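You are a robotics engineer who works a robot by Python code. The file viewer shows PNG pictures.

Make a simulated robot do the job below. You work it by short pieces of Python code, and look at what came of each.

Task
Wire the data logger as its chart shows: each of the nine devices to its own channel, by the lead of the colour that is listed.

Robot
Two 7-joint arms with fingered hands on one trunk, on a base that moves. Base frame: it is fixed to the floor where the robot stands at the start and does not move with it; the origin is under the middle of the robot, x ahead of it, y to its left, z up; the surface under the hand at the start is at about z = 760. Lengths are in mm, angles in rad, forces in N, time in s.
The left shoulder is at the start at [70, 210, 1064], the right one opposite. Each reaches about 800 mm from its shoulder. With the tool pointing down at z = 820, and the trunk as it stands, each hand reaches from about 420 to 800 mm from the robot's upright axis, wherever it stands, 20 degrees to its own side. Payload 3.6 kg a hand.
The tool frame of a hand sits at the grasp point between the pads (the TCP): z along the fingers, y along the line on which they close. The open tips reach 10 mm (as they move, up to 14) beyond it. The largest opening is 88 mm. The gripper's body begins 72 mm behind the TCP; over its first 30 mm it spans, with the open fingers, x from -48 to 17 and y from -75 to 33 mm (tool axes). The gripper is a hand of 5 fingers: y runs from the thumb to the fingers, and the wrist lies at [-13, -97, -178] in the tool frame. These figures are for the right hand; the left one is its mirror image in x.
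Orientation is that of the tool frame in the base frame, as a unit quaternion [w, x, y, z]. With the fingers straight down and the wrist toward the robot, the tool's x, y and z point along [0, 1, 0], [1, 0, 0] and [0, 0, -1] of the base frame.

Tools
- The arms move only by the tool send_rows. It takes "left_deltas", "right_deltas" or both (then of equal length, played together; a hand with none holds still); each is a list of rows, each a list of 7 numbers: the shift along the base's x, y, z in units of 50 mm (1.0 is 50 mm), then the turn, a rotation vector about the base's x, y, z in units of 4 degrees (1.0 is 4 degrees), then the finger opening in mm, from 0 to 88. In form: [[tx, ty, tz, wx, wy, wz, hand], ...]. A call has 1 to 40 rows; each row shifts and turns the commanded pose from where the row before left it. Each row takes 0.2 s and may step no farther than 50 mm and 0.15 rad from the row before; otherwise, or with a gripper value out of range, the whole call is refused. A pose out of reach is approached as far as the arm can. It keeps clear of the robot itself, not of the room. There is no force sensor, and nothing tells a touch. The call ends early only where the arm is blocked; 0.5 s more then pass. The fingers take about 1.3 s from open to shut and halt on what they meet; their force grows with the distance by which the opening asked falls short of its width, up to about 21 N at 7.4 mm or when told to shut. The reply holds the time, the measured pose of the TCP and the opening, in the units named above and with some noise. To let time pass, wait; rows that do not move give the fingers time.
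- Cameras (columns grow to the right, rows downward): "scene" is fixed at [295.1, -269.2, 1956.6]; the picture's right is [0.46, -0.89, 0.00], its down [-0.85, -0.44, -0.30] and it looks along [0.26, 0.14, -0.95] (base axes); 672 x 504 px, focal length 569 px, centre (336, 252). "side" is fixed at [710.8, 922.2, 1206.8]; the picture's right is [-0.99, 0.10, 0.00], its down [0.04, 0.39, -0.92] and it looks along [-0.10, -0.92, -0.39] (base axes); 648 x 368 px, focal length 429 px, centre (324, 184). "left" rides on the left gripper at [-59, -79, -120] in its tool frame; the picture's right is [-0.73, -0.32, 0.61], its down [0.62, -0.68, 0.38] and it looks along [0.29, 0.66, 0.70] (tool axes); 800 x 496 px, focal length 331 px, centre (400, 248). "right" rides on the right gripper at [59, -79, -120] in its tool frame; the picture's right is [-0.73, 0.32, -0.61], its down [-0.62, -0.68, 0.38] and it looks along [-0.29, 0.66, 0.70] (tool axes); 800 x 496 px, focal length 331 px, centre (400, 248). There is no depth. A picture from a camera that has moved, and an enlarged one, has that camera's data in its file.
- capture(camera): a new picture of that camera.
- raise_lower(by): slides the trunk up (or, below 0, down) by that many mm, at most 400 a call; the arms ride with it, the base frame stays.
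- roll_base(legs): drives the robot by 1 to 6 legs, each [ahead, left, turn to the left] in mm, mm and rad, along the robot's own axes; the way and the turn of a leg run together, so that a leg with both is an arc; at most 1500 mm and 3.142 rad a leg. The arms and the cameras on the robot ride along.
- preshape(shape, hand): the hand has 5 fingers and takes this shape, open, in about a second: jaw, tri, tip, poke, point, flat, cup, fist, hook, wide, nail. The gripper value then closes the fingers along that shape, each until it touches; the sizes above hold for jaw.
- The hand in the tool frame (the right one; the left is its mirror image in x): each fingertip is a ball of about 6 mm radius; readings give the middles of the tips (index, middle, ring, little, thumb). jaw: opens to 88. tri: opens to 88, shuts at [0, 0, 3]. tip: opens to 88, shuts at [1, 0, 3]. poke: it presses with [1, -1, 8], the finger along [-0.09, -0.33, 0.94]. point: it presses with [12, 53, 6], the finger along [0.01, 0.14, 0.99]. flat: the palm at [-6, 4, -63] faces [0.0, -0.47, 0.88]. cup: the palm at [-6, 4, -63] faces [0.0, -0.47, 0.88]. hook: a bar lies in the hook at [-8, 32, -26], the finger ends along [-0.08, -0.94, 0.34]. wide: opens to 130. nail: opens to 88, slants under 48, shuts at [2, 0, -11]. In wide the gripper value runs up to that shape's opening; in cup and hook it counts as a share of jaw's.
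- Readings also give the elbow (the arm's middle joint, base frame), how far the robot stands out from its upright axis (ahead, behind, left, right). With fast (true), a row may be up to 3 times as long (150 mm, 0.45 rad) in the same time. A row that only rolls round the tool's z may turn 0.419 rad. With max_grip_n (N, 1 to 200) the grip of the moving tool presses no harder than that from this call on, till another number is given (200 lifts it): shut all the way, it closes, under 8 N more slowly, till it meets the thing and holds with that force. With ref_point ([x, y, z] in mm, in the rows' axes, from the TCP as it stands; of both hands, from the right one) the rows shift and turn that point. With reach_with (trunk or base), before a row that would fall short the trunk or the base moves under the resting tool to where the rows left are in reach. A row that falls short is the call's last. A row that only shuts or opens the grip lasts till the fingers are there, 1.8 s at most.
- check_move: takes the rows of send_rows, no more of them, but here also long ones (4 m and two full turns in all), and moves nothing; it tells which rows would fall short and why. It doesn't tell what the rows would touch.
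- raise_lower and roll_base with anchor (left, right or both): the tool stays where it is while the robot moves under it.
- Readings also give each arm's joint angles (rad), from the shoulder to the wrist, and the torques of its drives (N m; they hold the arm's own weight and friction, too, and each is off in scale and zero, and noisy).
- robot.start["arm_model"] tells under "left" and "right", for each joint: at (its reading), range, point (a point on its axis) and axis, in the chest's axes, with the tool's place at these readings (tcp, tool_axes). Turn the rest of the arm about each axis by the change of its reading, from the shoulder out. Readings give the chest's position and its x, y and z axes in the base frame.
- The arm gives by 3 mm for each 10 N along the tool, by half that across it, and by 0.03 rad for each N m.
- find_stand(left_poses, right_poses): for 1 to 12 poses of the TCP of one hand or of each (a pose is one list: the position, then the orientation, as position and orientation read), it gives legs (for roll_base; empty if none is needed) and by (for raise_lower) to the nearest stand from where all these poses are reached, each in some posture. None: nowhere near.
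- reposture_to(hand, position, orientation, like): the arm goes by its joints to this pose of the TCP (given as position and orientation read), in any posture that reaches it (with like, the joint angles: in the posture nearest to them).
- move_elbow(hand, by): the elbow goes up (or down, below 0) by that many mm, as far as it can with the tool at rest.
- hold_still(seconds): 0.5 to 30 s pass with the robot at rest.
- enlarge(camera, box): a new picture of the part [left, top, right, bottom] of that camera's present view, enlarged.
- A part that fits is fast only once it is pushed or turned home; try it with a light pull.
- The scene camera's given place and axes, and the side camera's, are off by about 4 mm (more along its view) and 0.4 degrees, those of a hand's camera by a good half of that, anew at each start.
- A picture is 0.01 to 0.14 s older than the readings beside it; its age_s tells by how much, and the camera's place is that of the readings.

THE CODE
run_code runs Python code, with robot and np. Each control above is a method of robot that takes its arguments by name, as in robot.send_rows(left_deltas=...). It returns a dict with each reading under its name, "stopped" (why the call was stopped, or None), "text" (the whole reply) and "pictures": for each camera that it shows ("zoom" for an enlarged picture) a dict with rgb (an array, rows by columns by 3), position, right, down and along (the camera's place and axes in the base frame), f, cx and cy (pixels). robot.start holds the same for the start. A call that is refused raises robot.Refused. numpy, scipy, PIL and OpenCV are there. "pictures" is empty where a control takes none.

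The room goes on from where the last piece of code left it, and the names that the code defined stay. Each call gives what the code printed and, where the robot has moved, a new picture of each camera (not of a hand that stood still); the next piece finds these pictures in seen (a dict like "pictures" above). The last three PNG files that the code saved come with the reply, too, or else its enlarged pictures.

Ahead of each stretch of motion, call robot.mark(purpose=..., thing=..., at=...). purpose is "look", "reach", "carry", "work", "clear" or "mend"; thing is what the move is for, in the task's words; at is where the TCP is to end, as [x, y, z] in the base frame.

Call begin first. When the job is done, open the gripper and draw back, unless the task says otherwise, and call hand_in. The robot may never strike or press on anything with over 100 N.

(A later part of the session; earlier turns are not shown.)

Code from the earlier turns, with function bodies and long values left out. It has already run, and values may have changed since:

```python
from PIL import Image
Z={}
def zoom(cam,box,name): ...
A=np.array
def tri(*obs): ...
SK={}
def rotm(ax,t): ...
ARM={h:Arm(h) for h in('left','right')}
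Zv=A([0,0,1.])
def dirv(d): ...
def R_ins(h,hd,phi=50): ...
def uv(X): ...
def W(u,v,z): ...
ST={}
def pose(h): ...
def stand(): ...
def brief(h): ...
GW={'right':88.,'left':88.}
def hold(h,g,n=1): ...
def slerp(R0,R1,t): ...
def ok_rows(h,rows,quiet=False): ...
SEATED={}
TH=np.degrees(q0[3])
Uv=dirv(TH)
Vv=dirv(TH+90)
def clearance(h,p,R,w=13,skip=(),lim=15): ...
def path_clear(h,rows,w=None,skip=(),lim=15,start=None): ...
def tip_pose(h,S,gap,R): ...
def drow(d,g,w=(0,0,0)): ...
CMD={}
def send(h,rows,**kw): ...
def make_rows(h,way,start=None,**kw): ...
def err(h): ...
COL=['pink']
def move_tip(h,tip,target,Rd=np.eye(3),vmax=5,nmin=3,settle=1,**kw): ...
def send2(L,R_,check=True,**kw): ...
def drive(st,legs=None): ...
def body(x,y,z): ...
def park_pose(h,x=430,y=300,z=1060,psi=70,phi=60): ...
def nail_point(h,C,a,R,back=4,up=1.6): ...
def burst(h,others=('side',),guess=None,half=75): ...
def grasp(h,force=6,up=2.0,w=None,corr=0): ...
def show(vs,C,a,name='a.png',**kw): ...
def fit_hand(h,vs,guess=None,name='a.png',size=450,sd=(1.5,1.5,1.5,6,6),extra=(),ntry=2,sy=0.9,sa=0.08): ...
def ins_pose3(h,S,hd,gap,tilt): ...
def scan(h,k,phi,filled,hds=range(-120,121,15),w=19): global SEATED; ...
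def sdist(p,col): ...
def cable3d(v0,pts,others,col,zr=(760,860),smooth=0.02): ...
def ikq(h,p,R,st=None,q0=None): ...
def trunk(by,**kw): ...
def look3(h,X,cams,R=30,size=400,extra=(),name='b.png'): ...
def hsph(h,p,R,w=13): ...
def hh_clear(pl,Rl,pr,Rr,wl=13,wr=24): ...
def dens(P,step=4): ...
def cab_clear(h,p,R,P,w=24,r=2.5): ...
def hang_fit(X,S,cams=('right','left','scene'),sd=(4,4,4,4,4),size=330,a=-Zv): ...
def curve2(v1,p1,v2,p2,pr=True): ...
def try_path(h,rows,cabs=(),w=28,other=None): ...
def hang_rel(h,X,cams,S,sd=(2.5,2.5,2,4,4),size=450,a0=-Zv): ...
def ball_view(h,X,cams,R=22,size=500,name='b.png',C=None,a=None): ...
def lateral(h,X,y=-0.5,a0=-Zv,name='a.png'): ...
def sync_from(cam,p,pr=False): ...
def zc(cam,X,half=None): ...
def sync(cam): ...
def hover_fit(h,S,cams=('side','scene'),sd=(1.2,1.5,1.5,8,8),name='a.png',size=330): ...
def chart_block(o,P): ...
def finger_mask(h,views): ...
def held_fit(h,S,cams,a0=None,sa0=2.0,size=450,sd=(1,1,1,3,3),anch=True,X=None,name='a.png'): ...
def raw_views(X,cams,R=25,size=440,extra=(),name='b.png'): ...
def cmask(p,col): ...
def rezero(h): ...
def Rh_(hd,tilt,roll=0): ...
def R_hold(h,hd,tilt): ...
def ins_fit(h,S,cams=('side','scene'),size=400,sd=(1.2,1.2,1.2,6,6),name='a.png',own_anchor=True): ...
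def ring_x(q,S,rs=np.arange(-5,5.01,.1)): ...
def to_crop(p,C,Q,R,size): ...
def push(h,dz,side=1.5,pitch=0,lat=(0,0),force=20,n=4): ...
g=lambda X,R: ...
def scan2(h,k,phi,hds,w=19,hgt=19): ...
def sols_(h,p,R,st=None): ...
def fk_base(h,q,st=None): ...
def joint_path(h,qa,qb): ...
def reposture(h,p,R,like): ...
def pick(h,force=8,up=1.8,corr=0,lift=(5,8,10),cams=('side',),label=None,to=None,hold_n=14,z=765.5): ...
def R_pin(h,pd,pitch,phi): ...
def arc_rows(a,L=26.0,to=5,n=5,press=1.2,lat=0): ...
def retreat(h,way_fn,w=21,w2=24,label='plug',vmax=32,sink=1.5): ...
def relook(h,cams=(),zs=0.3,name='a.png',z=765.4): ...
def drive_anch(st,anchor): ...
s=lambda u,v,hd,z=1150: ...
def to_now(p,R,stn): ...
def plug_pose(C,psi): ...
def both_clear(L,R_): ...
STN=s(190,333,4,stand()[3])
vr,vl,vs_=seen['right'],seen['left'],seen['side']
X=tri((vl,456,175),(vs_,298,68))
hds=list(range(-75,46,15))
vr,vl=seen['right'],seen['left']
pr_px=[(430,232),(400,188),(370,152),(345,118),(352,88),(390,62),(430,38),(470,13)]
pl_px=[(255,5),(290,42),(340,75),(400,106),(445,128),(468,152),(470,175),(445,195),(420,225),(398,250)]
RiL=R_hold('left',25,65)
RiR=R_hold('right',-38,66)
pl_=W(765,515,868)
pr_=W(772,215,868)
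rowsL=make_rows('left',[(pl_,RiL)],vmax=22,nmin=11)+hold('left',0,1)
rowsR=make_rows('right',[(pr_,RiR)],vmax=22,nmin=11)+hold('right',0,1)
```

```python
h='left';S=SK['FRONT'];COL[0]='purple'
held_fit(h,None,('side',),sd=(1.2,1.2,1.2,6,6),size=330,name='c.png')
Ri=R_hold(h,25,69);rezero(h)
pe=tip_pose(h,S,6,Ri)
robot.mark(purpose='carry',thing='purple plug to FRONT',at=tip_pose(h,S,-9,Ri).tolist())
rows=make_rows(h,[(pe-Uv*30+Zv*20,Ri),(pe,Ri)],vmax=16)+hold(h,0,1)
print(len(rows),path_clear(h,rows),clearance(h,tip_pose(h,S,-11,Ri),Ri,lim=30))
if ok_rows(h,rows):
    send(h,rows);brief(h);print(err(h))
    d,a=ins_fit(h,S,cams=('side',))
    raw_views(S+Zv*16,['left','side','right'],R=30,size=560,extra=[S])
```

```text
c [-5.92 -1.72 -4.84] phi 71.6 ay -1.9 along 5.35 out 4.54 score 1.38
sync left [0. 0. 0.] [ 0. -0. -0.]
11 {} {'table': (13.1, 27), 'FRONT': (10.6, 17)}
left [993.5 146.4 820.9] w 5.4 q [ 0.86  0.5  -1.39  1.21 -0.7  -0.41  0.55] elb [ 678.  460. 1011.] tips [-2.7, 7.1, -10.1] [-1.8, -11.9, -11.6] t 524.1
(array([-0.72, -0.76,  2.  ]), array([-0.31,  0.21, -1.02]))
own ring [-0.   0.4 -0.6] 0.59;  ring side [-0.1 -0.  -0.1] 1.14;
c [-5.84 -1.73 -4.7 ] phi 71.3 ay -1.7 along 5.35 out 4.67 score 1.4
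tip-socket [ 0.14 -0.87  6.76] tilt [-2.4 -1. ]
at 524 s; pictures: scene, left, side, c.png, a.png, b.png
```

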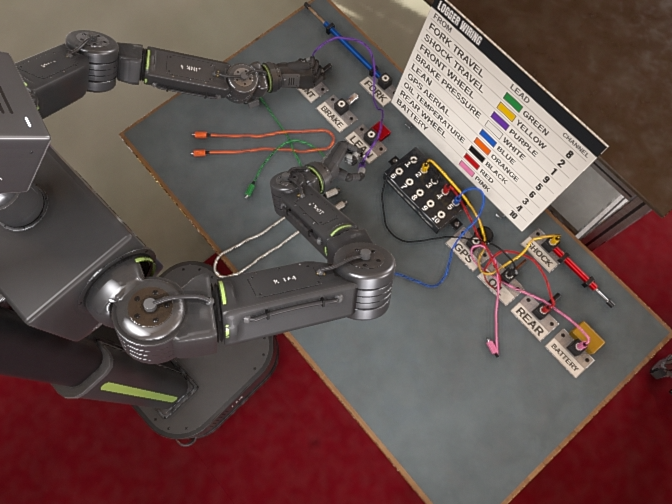

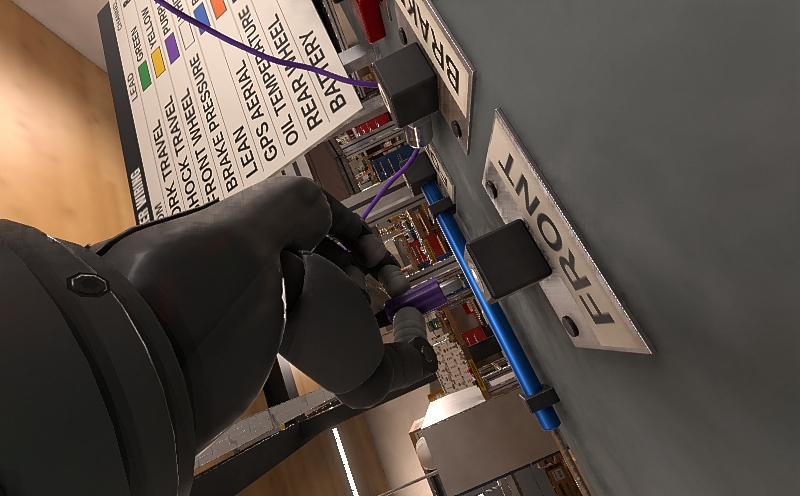

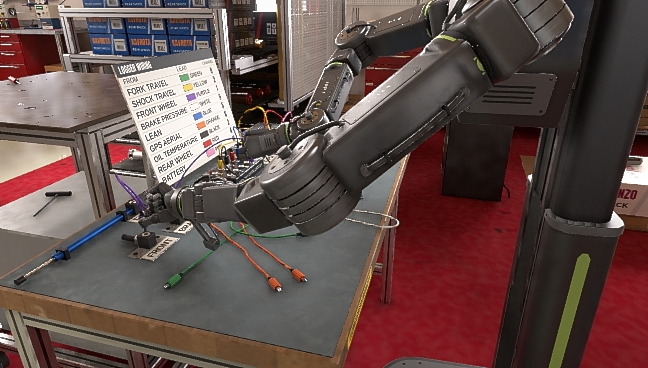

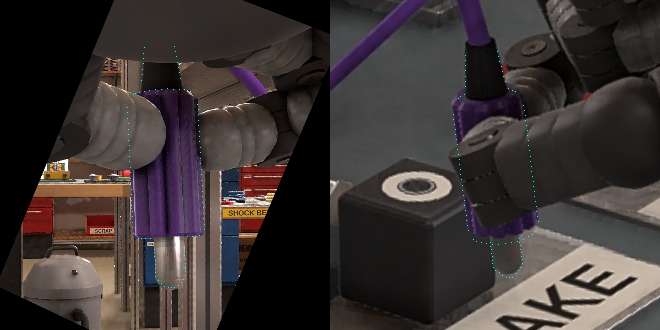

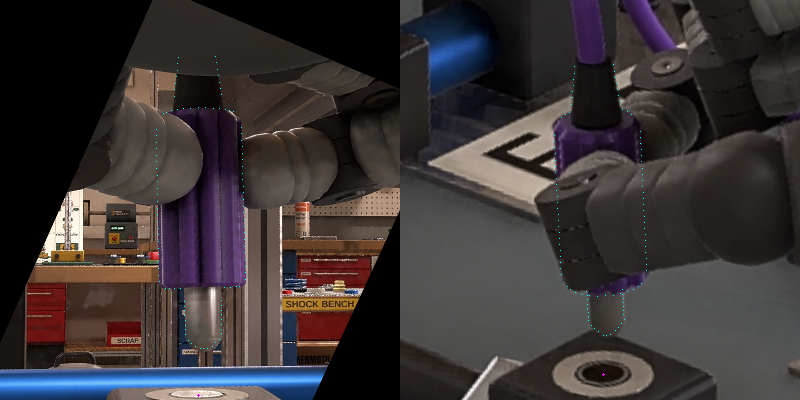

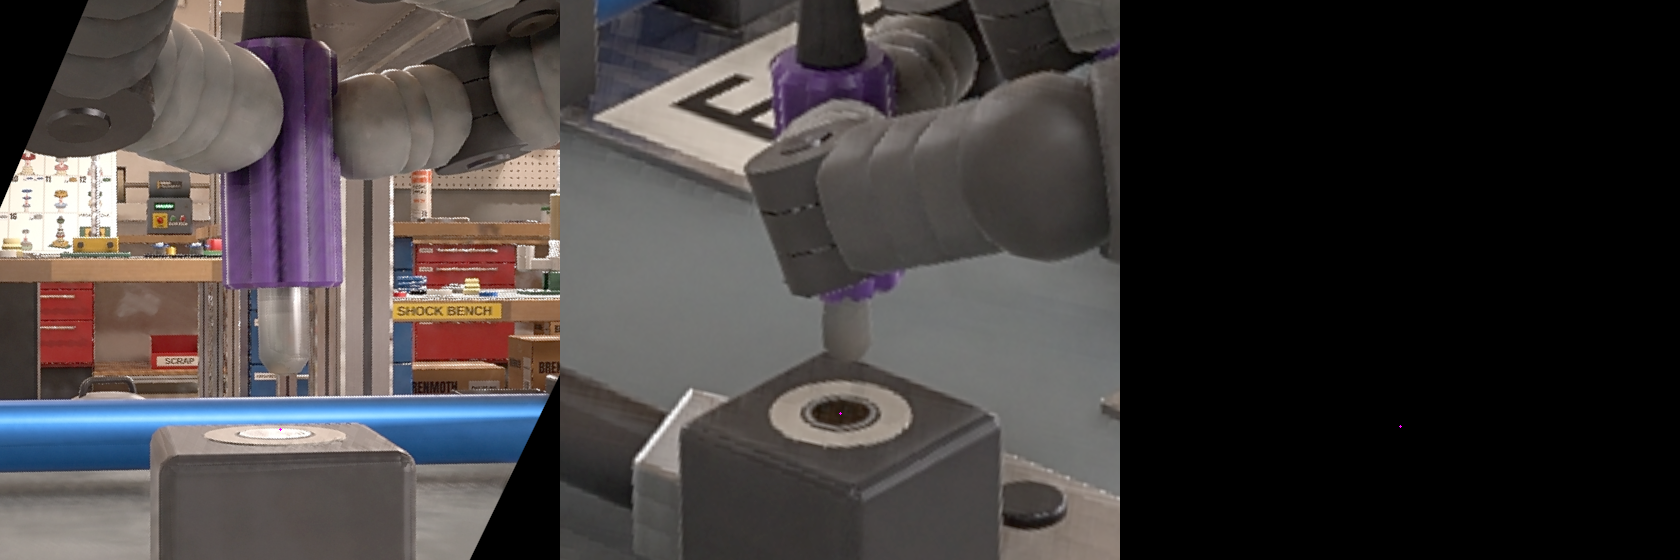

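```python
robot.mark(purpose='work',thing='purple plug into FRONT',at=(CMD[h][0]-Zv*16).tolist())
move_tip(h,S+d,S+Zv*1.0,np.eye(3),vmax=3,nmin=2,settle=0)
send(h,[drow(-Zv*2.0,0)]*2+hold(h,0,1));print(err(h));brief(h)
vs=raw_views(S+Zv*14,['left','side'],R=28,size=620,extra=[S])
```

```text
(array([ 0.39, -1.02,  2.36]), array([-0.31,  0.21, -1.02]))
left [994.8 147.  811.5] w 5.3 q [ 0.84  0.48 -1.36  1.17 -0.76 -0.39  0.58] elb [ 670.  457. 1004.] tips [-2.7, 7.1, -10.1] [-0.7, -12.1, -11.6] t 526.2
at 526 s; pictures: scene, left, side, b.png
```

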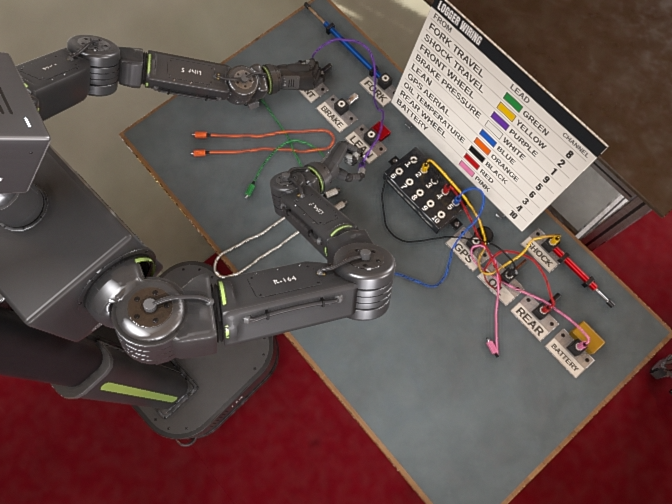

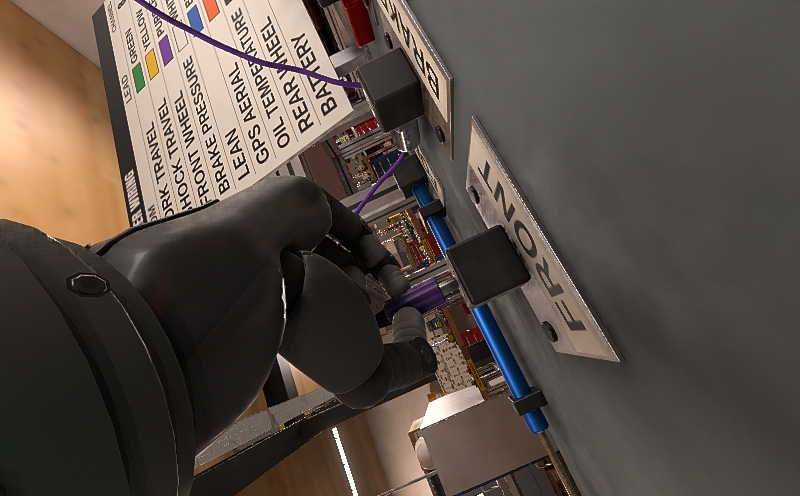

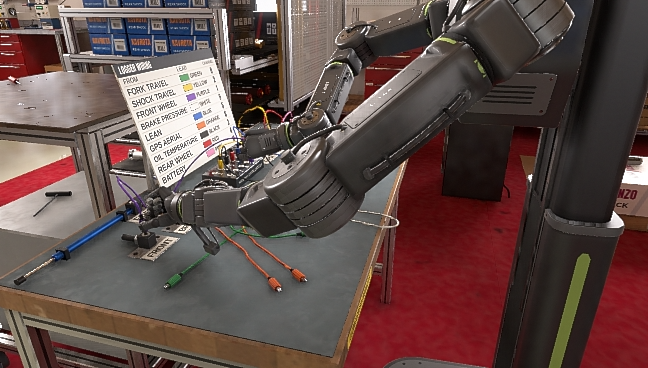

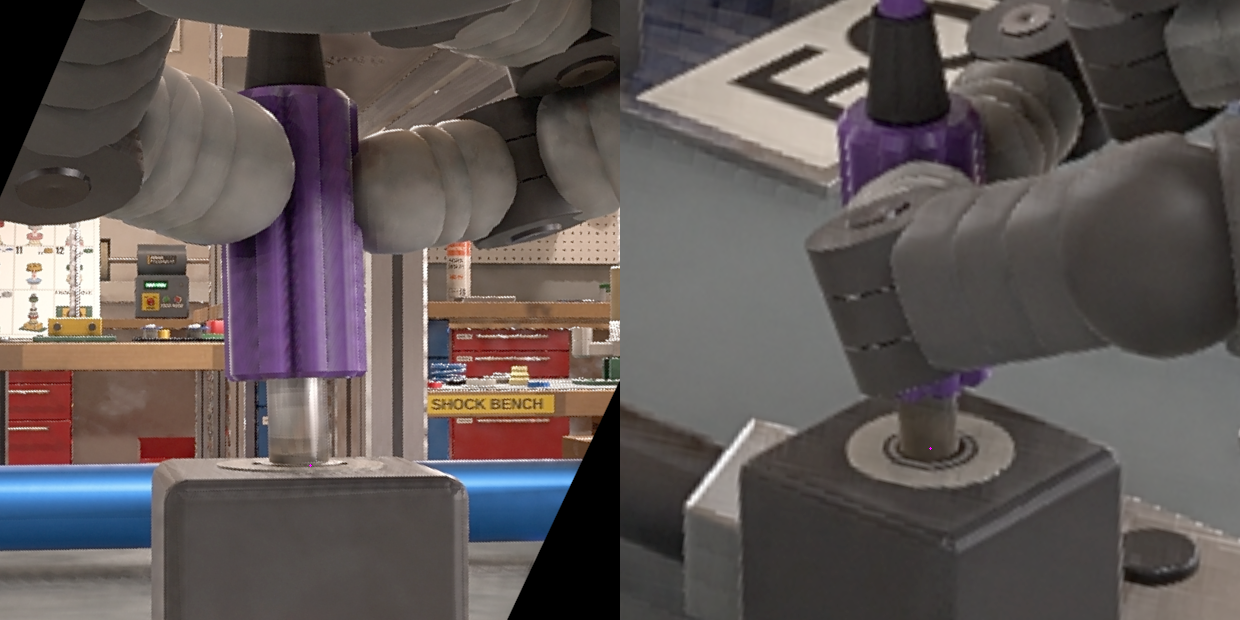

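```python
push(h,10.5,side=0,lat=(-0.9,-0.3),n=5,force=18)
vs=raw_views(S+Zv*14,['left','side'],R=28,size=620,extra=[S,S+Zv*26]);brief(h)
```

```text
dF [-6.5  0.7 11. ] [-0.17 -2.57  5.96]
left [993.2 147.2 804. ] w 5.1 q [ 0.81  0.46 -1.33  1.13 -0.82 -0.37  0.61] elb [668. 451. 999.] tips [-2.7, 7.1, -10.1] [1.0, -11.5, -11.9] t 527.7
at 528 s; pictures: scene, left, side, b.png
```

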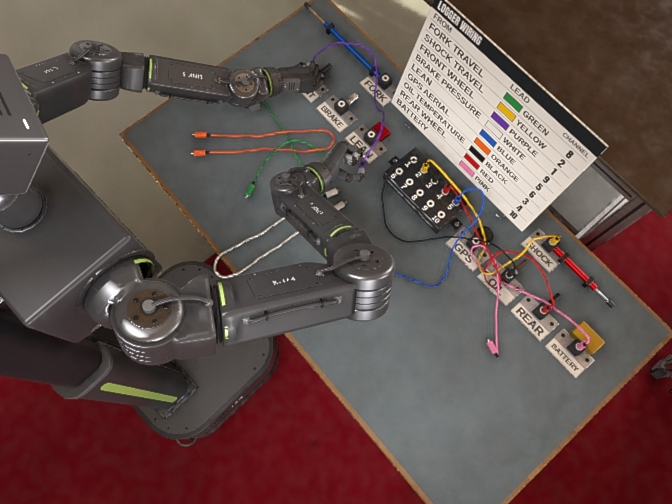

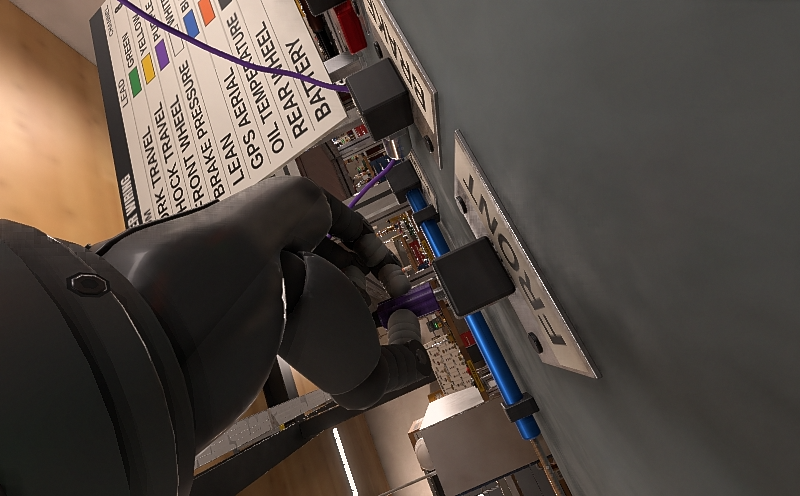

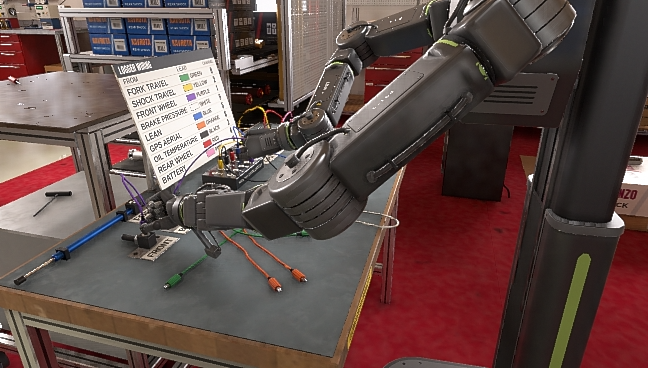

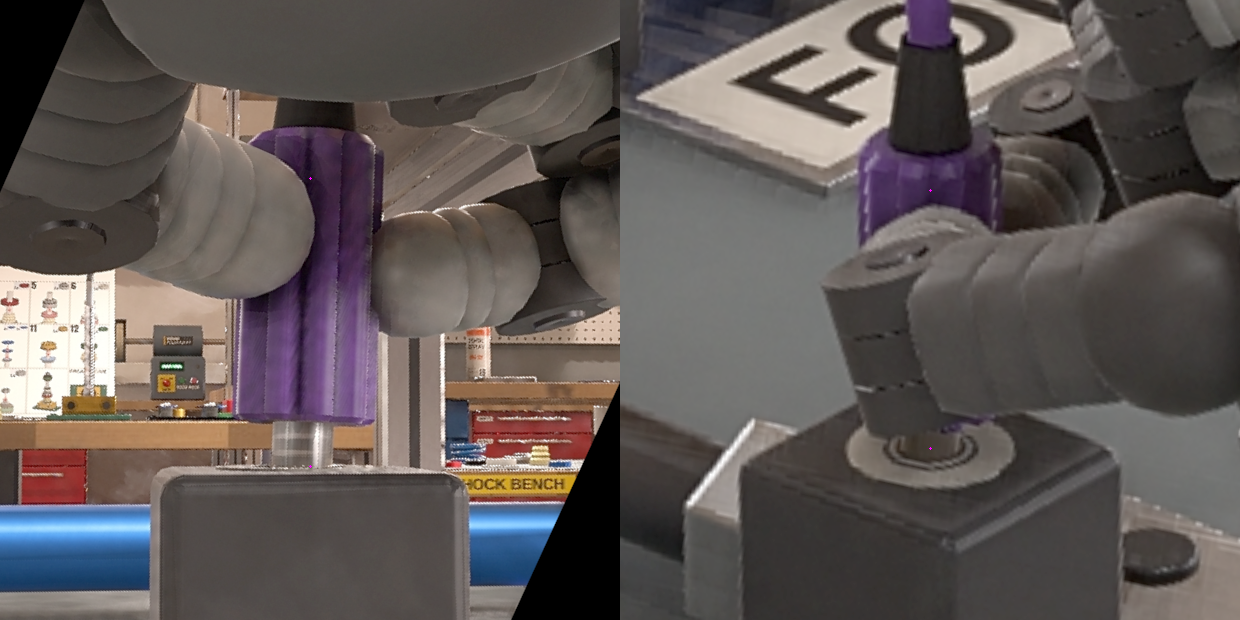

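```python
held_fit(h,S,('side',),a0=-Zv,sa0=2.0,X=S+Zv*17.2,sd=(.8,.8,.8,2,2))
```

```text
ring side [-0.1  0.1 -0.2] 0.56;
c [-2.09 -1.46 -5.5 ] phi 66.6 ay -2.5 along 3.29 out 4.55 score 1.02
tip-socket [ 1.48  0.73 -5.06] tilt [1.8 1.5]
at 528 s; pictures: a.png
```

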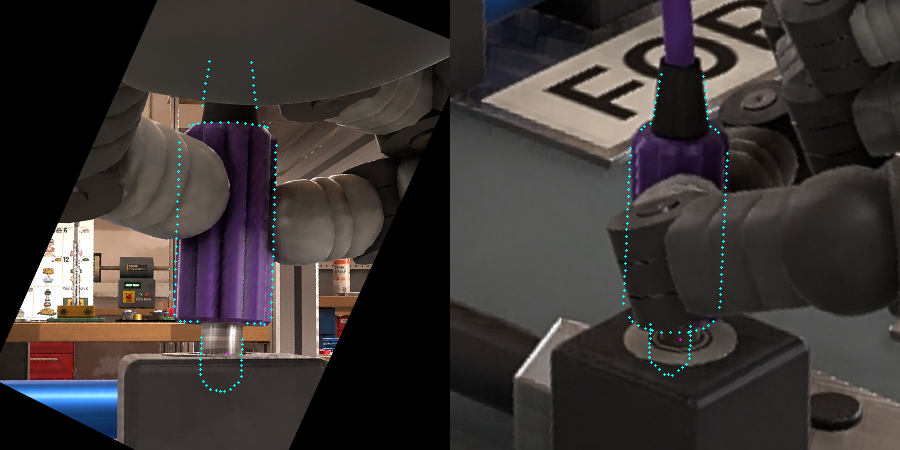

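```python
push(h,5.5,side=0,lat=(0.4,1.4),n=3,force=18)
vs=raw_views(S+Zv*14,['left','side'],R=28,size=620,extra=[S,S+Zv*26]);brief(h)
```

```text
dF [-5.4 -0.9  4.8] [-0.46 -3.33  7.16]
left [993.4 148.7 799.5] w 6.3 q [ 0.8   0.45 -1.31  1.11 -0.86 -0.35  0.64] elb [666. 452. 995.] tips [-2.7, 7.1, -10.1] [-1.6, -12.2, -12.0] t 528.8
at 529 s; pictures: scene, left, side, b.png
```

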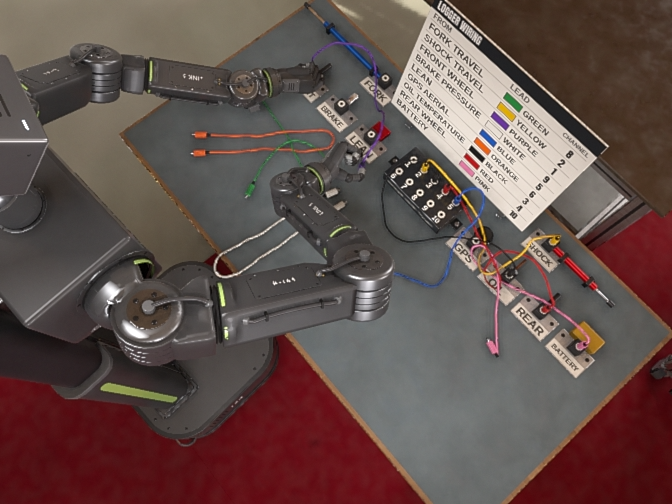

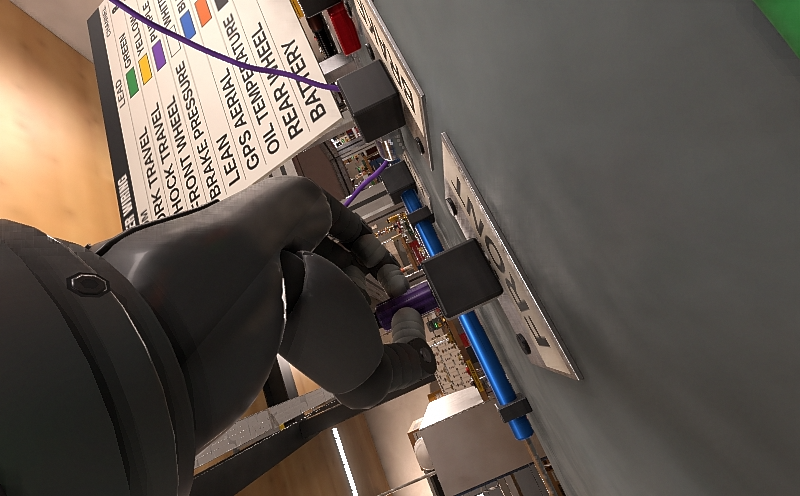

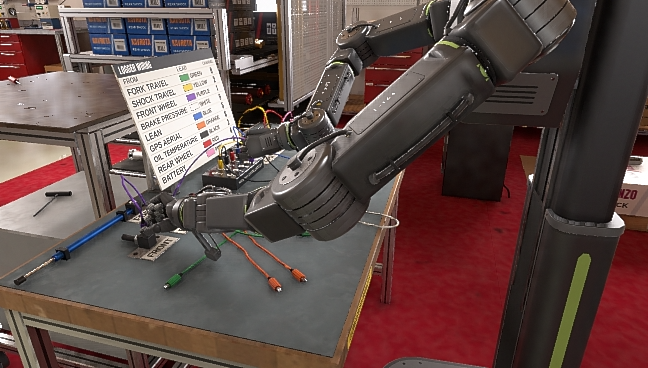

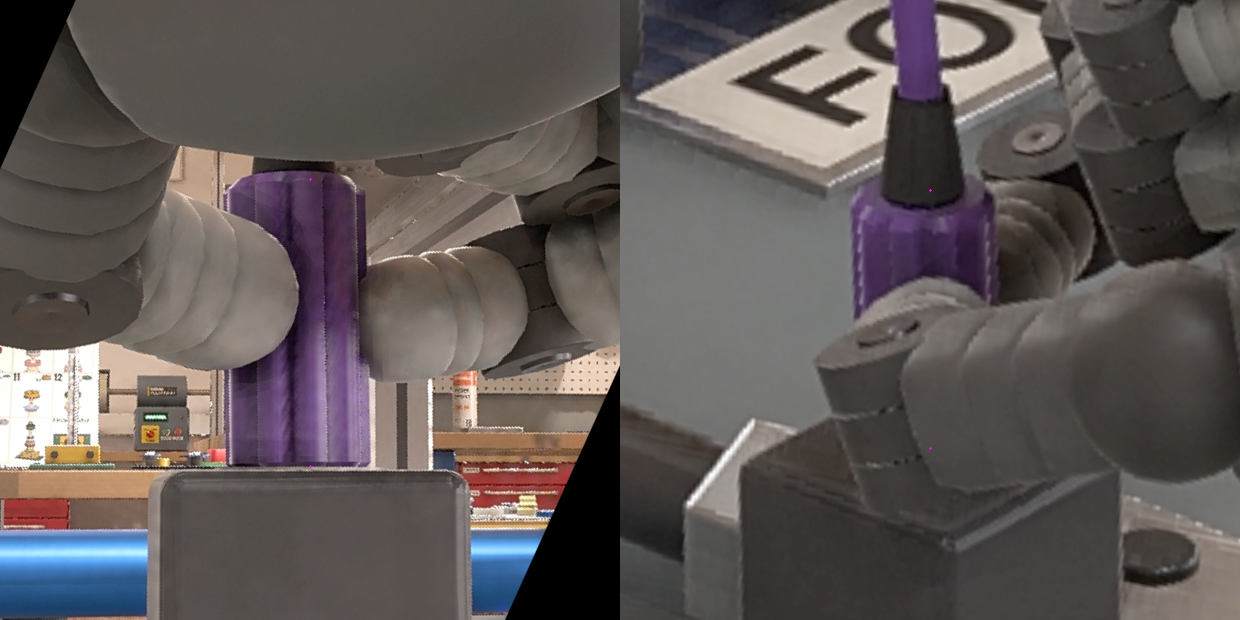

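```python
SEATED['FRONT']='purple'
CS=A(seen['side']['position'])
def chest_to_base(st,P): return (rotm(Zv,np.radians(st[2]))@A(P).T).T+[st[0],st[1],st[3]]
def arm_pts(h,p,R,st=None,q0=None):
    st=stand() if st is None else st
    q=ikq(h,p,R,st,A(ST[h+'_joint angles']) if q0 is None else q0)[0];P=ARM[h].fk(q)[3]
    return q,np.vstack([chest_to_base(st,[P[1],P[3],P[5]]),p])
def los(pts,X,C=None):
    C=CS if C is None else C
    Pn=np.vstack([np.linspace(pts[i],pts[i+1],12) for i in range(len(pts)-1)]);r=np.r_[[75]*12,np.linspace(70,50,12),np.linspace(50,35,12)]
    d=(X-C)/np.linalg.norm(X-C);t=(Pn-C)@d;return round(float((np.linalg.norm(Pn-C-t[:,None]*d,axis=1)-r).min()))
q,pts=arm_pts('left',*pose('left'));print(np.round(pts),ST['left_elbow'],[los(pts,SK[k]+Zv*10) for k in('1','6','8','FORK')])
R0=CMD['left'][1]
for (u_,v_,z,hd_,t) in [(790,500,850,25,62),(780,600,850,25,55),(760,640,860,35,55),(820,650,850,30,55),(700,520,1150,10,45),(760,450,1200,10,55),(720,380,1200,0,45)]:
    R=R_ins('left',TH+hd_,t);p=W(u_,v_,z);q,pts=arm_pts('left',p,R)
    print((u_,v_,z,hd_,t),np.round(q,2),[los(pts,SK[k]+Zv*10) for k in('1','6','8','FORK')])
```

```text
[[ 427.  412. 1191.]
 [ 661.  449.  993.]
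 [ 828.  242.  872.]
 [ 993.  149.  799.]] [666.3, 451.6, 995.0] [19, 6, 10, 28]
(790, 500, 850, 25, 62) [ 0.86  0.71 -1.42  1.68 -0.26 -0.64  0.21] [-9, -24, -21, 40]
(780, 600, 850, 25, 55) [ 0.97  0.95 -1.51  1.68 -0.06 -0.39  0.23] [-20, -31, -28, 23]
(760, 640, 860, 35, 55) [ 0.91  1.03 -1.43  1.78 -0.08 -0.56  0.3 ] [-16, -27, -23, 24]
(820, 650, 850, 30, 55) [ 1.06  0.91 -1.56  1.47 -0.03 -0.3   0.28] [-37, -46, -44, -8]
(700, 520, 1150, 10, 45) [ 1.89  1.11 -1.62  2.13  1.45 -0.78 -0.58] [96, 92, 84, 134]
(760, 450, 1200, 10, 55) [ 1.89  0.82 -1.57  1.95  1.21 -0.79 -0.42] [123, 121, 112, 162]
(720, 380, 1200, 0, 45) [ 1.96  0.69 -1.57  1.91  1.52 -0.8  -0.53] [154, 153, 145, 194]
at 529 s; pictures: none, as the robot has not moved
```

```python
h='left'
for cand in [(500,230,1130,70,60),(520,200,1100,90,60),(500,200,1150,110,55)]:
    pp,Rp=park_pose('left',*cand);q,pts=arm_pts('left',pp,Rp)
    p0,R0=CMD[h];pm=pose(h)[0]-Zv*1.5;f=dirv(TH+25)
    way=[(pm-f*24+Zv*5,R0),(pm-f*58+Zv*50,slerp(R0,Rp,.1)),(pm-f*90+Zv*150,slerp(R0,Rp,.45)),(pp,Rp)]
    rowsL=[drow(pm-p0,0),drow([0,0,0],21)]+make_rows(h,way,start=(pm,R0),grip=24,vmax=32,gspan=(.3,.6))
    print(cand,np.round(q,2),[los(pts,SK[k]+Zv*10) for k in('1','6','8','FORK')],len(rowsL),ok_rows(h,rowsL,quiet=True),path_clear(h,rowsL[2:],start=(pm,R0)))
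held_fit('right',None,('scene',),sd=(1.2,1.2,1.2,6,6),size=400,name='a.png')
```

```text
(500, 230, 1130, 70, 60) [ 1.22  1.22 -0.86  2.18  1.19 -1.31  1.43] [60, 53, 45, 105] 23 True {'table': (10.6, 27, 0), 'FRONT': (8.6, 0, 0), 'plugFRONT': (7.2, 17, 0)}
(520, 200, 1100, 90, 60) [ 1.34  1.18 -1.11  2.    1.41 -1.05  1.02] [55, 48, 39, 101] 21 True {'table': (10.7, 27, 0), 'FRONT': (8.7, 0, 0), 'plugFRONT': (7.6, 17, 0)}
(500, 200, 1150, 110, 55) [ 1.62  1.19 -1.33  1.82  1.97 -1.04  0.47] [73, 68, 60, 115] 21 True {'table': (10.7, 27, 0), 'FRONT': (8.6, 0, 0), 'plugFRONT': (7.3, 17, 0)}
c [ 7.49 -2.74 -6.98] phi 72.1 ay -4.6 along 6.11 out 1.2 score 1.57
at 529 s; pictures: scene, side, a.png
```

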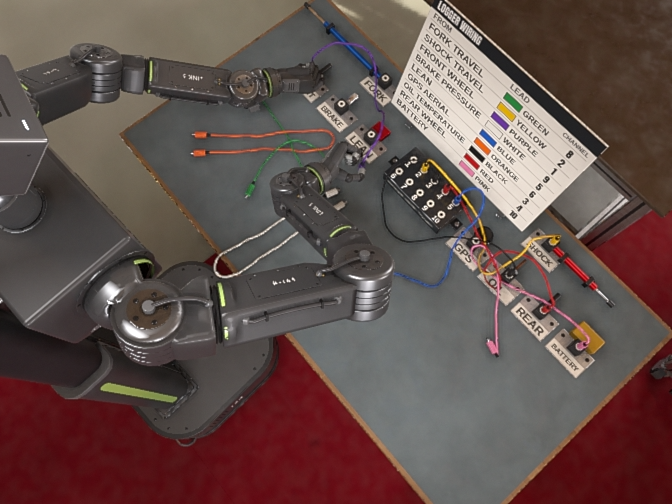

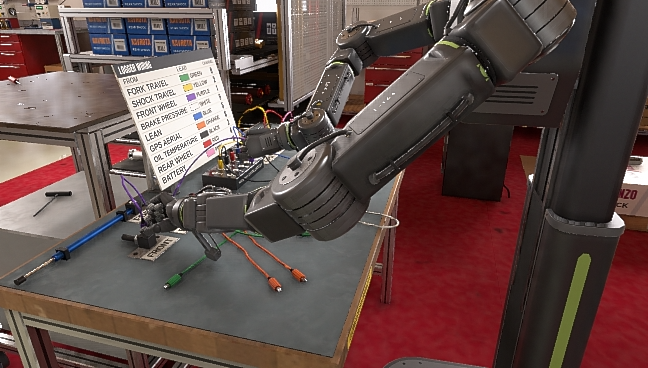

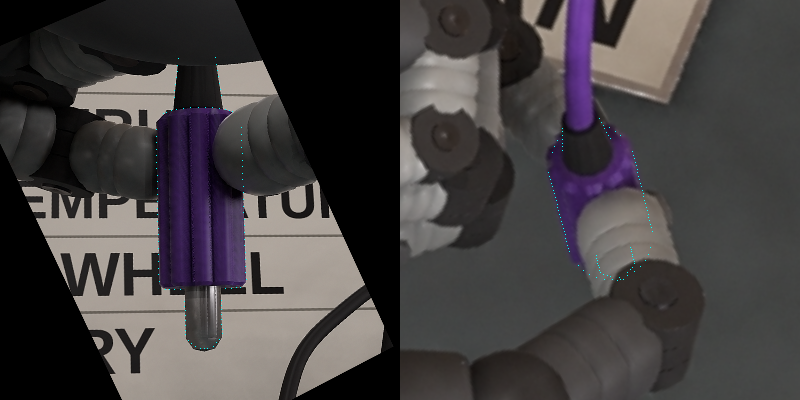

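```python
pp,Rp=park_pose('left',520,200,1100,90,60)
way=[(pm-f*24+Zv*5,R0),(pm-f*58+Zv*50,slerp(R0,Rp,.1)),(pm-f*90+Zv*150,slerp(R0,Rp,.45)),(pp,Rp)]
rowsL=[drow(pm-p0,0),drow([0,0,0],21)]+make_rows('left',way,start=(pm,R0),grip=24,vmax=32,gspan=(.3,.6))
robot.mark(purpose='clear',thing='purple plug in FRONT',at=pp.tolist())
send('left',rowsL[:6]);GW['left']=21
h='right';S=SK['1'];rezero(h);Ri=R_hold(h,-38,69)
pe=tip_pose(h,S,7,Ri)
rowsR=make_rows(h,[(pe-Uv*50+Vv*38+Zv*14,Ri),(pe-Uv*16+Vv*14+Zv*2,Ri),(pe,Ri)],vmax=11)+hold(h,0,1)
print(len(rowsR),path_clear(h,rowsR),clearance(h,tip_pose(h,S,-11,Ri),Ri,lim=30),both_clear(rowsL[6:],rowsR))
robot.mark(purpose='carry',thing='purple plug to channel 1',at=tip_pose(h,S,-9,Ri).tolist())
if send2(rowsL[6:],rowsR):
    GW['left']=24;brief(h);brief('left');print(err(h))
    d,a=ins_fit(h,S,cams=('side',))
    raw_views(S+Zv*16,['right','side','left'],R=32,size=560,extra=[S])
```

```text
sync right [-0.78  1.62 -1.15] [-0.08  0.26 -0.12]
17 {} {'table': (17.3, 27), 'logger': (11.0, 17), 'plug2': (13.7, 30)} 132.9
right [ 899.8 -168.4  827. ] w 6.5 q [ 1.22  0.44 -2.03  1.2  -0.34 -0.91  0.93] elb [ 522. -174. 1081.] tips [2.6, 7.9, -10.0] [2.2, -12.6, -12.3] t 535.2
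left [ 856.5  264.7 1101.6] w 23.4 q [ 1.04  1.11 -0.74  2.05  1.31 -1.18  1.01] elb [ 649.  622. 1131.] tips [-2.4, 18.1, -10.4] [-1.7, -18.3, -11.2] t 535.2
(array([ 0.27, -0.43,  0.02]), array([-0.3 , -0.15, -0.37]))
own ring [0.7 3.1 2.3] 0.26;  ring side [0.1 0.  0.1] 0.64;
c [ 8.14 -2.7  -7.35] phi 74.8 ay -3.1 along 6.54 out 2.15 score 1.33
tip-socket [-0.14  1.96  6.32] tilt [-4.4  3.2]
at 535 s; pictures: scene, right, left, side, a.png, b.png
```

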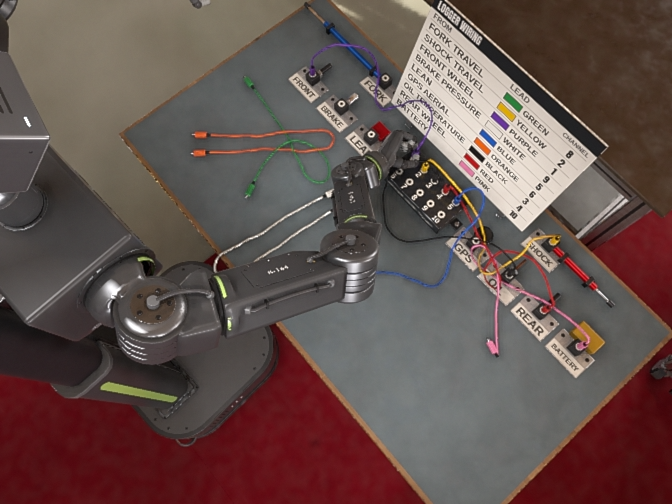

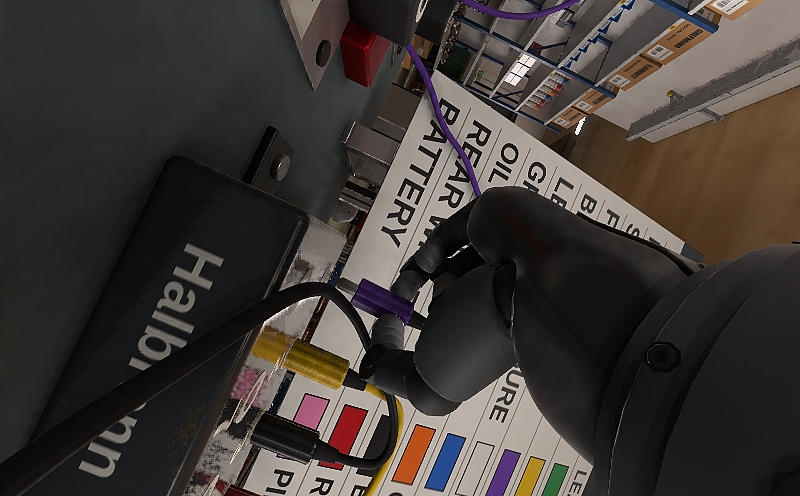

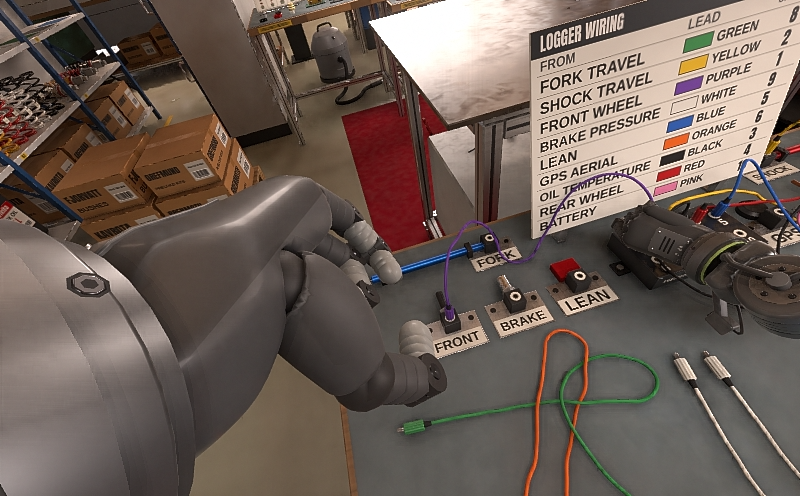

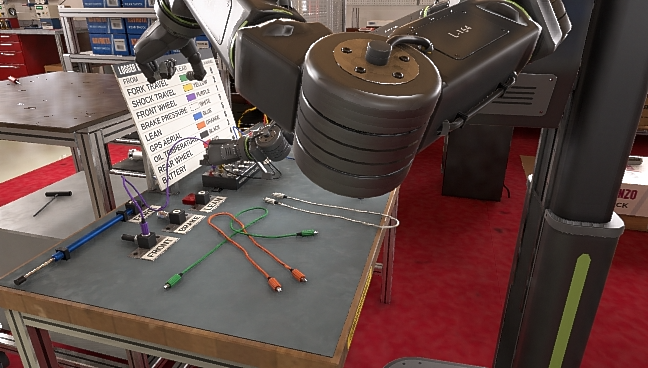

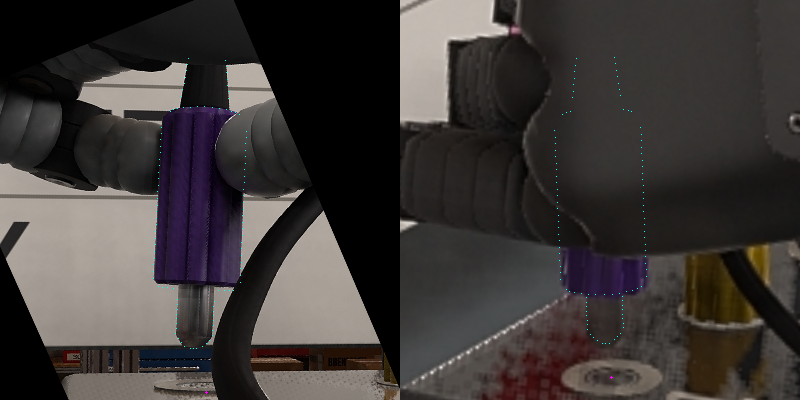

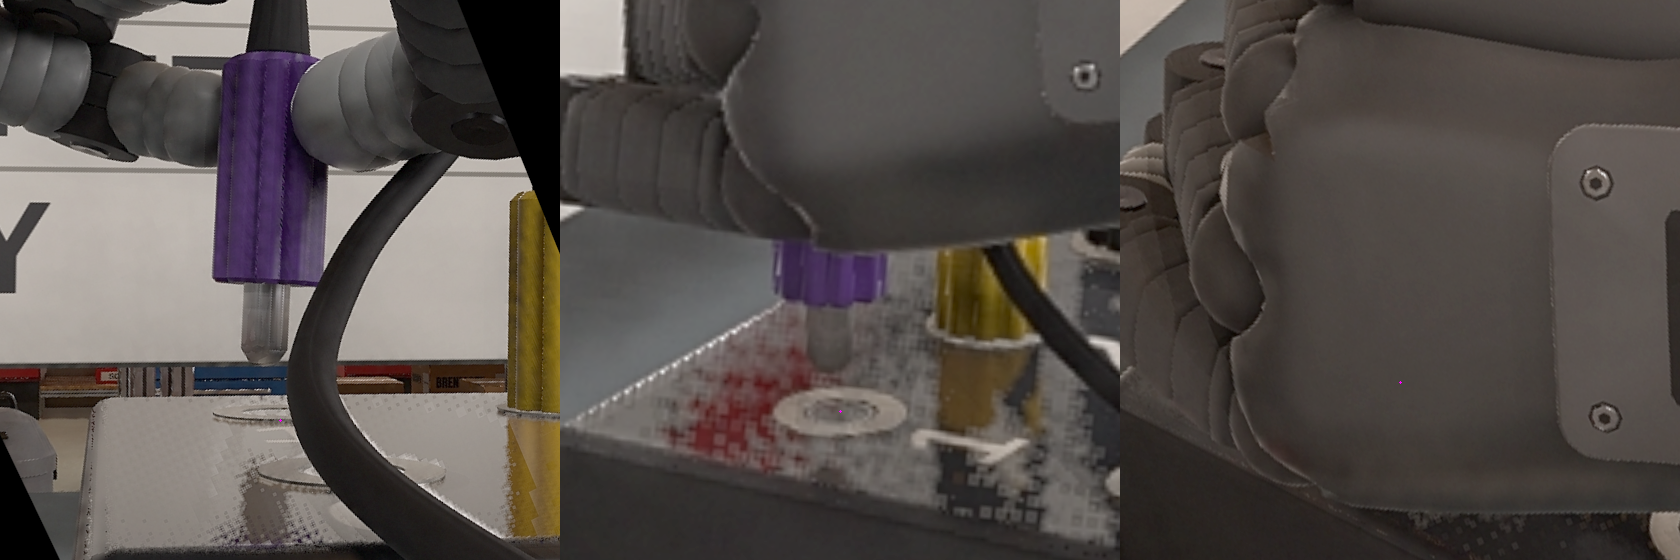

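```python
robot.mark(purpose='work',thing='purple plug into channel 1',at=(CMD[h][0]-Zv*16).tolist())
move_tip(h,S+Uv*0.5+Vv*1.7+Zv*5.9,S+Zv*1.0,np.eye(3),vmax=3,nmin=2,settle=0)
send(h,[drow(-Zv*1.9,0)]*2+hold(h,0,1));print(err(h));brief(h)
vs=raw_views(S+Zv*14,['right','side'],R=28,size=620,extra=[S])
```

```text
(array([ 0.46, -1.64,  1.82]), array([-0.28, -0.13, -0.45]))
right [ 898.9 -171.   820.1] w 6.5 q [ 1.2   0.44 -2.02  1.17 -0.36 -0.9   0.95] elb [ 519. -168. 1074.] tips [2.6, 7.9, -10.0] [2.1, -11.9, -12.1] t 537.2
at 537 s; pictures: scene, right, side, b.png
```

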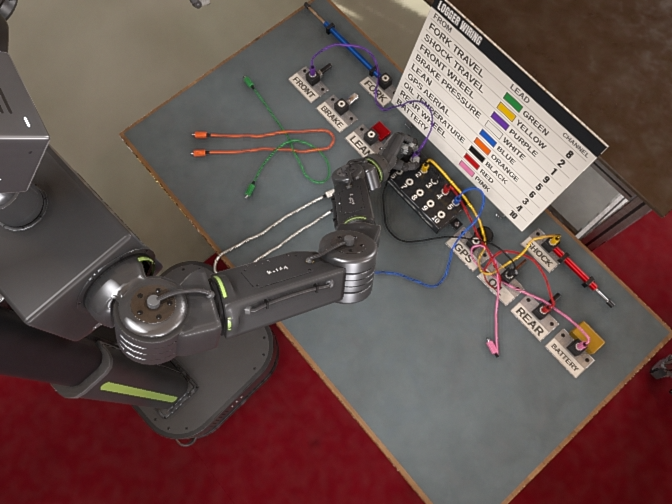

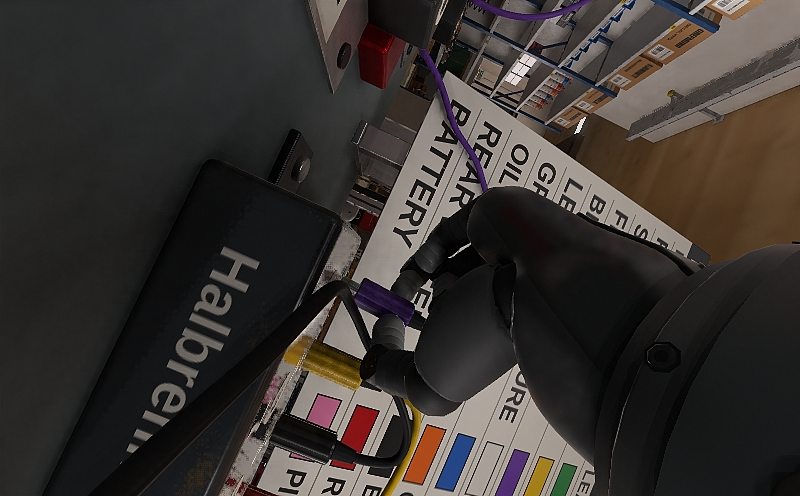

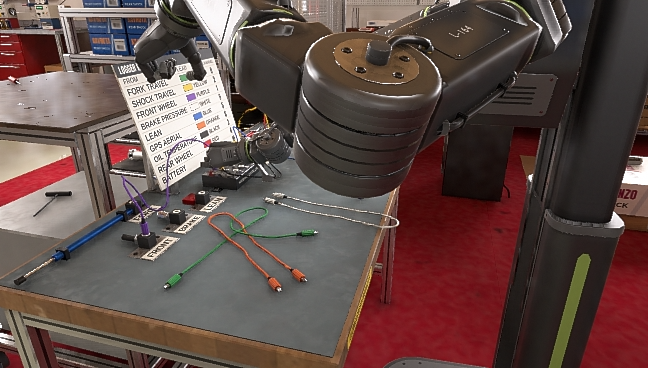

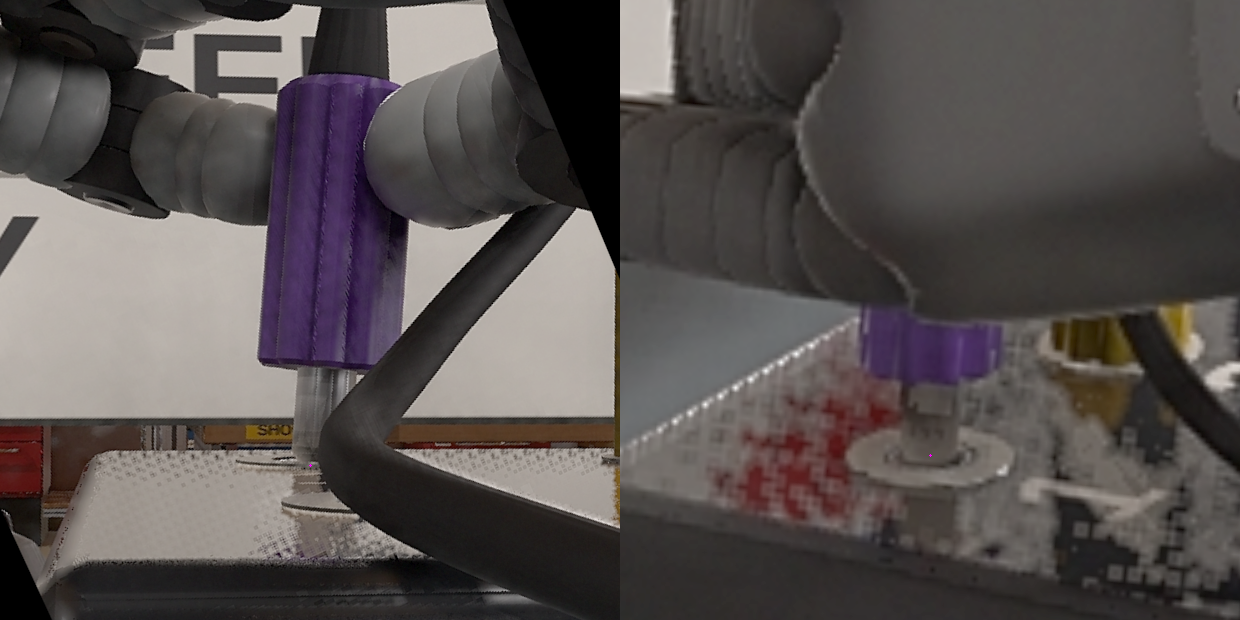

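```python
push(h,10.5,side=0,lat=(-1.0,1.6),n=5,force=18)
vs=raw_views(S+Zv*14,['right','side'],R=28,size=620,extra=[S,S+Zv*26]);brief(h)
```

```text
dF [-2.9  0.1 10.9] [0.1  0.3  5.02]
right [ 898.3 -166.   811.8] w 5.6 q [ 1.19  0.41 -2.05  1.14 -0.36 -0.9   0.99] elb [ 524. -164. 1068.] tips [2.6, 7.9, -10.0] [-0.9, -11.6, -12.9] t 538.6
at 539 s; pictures: scene, right, side, b.png
```

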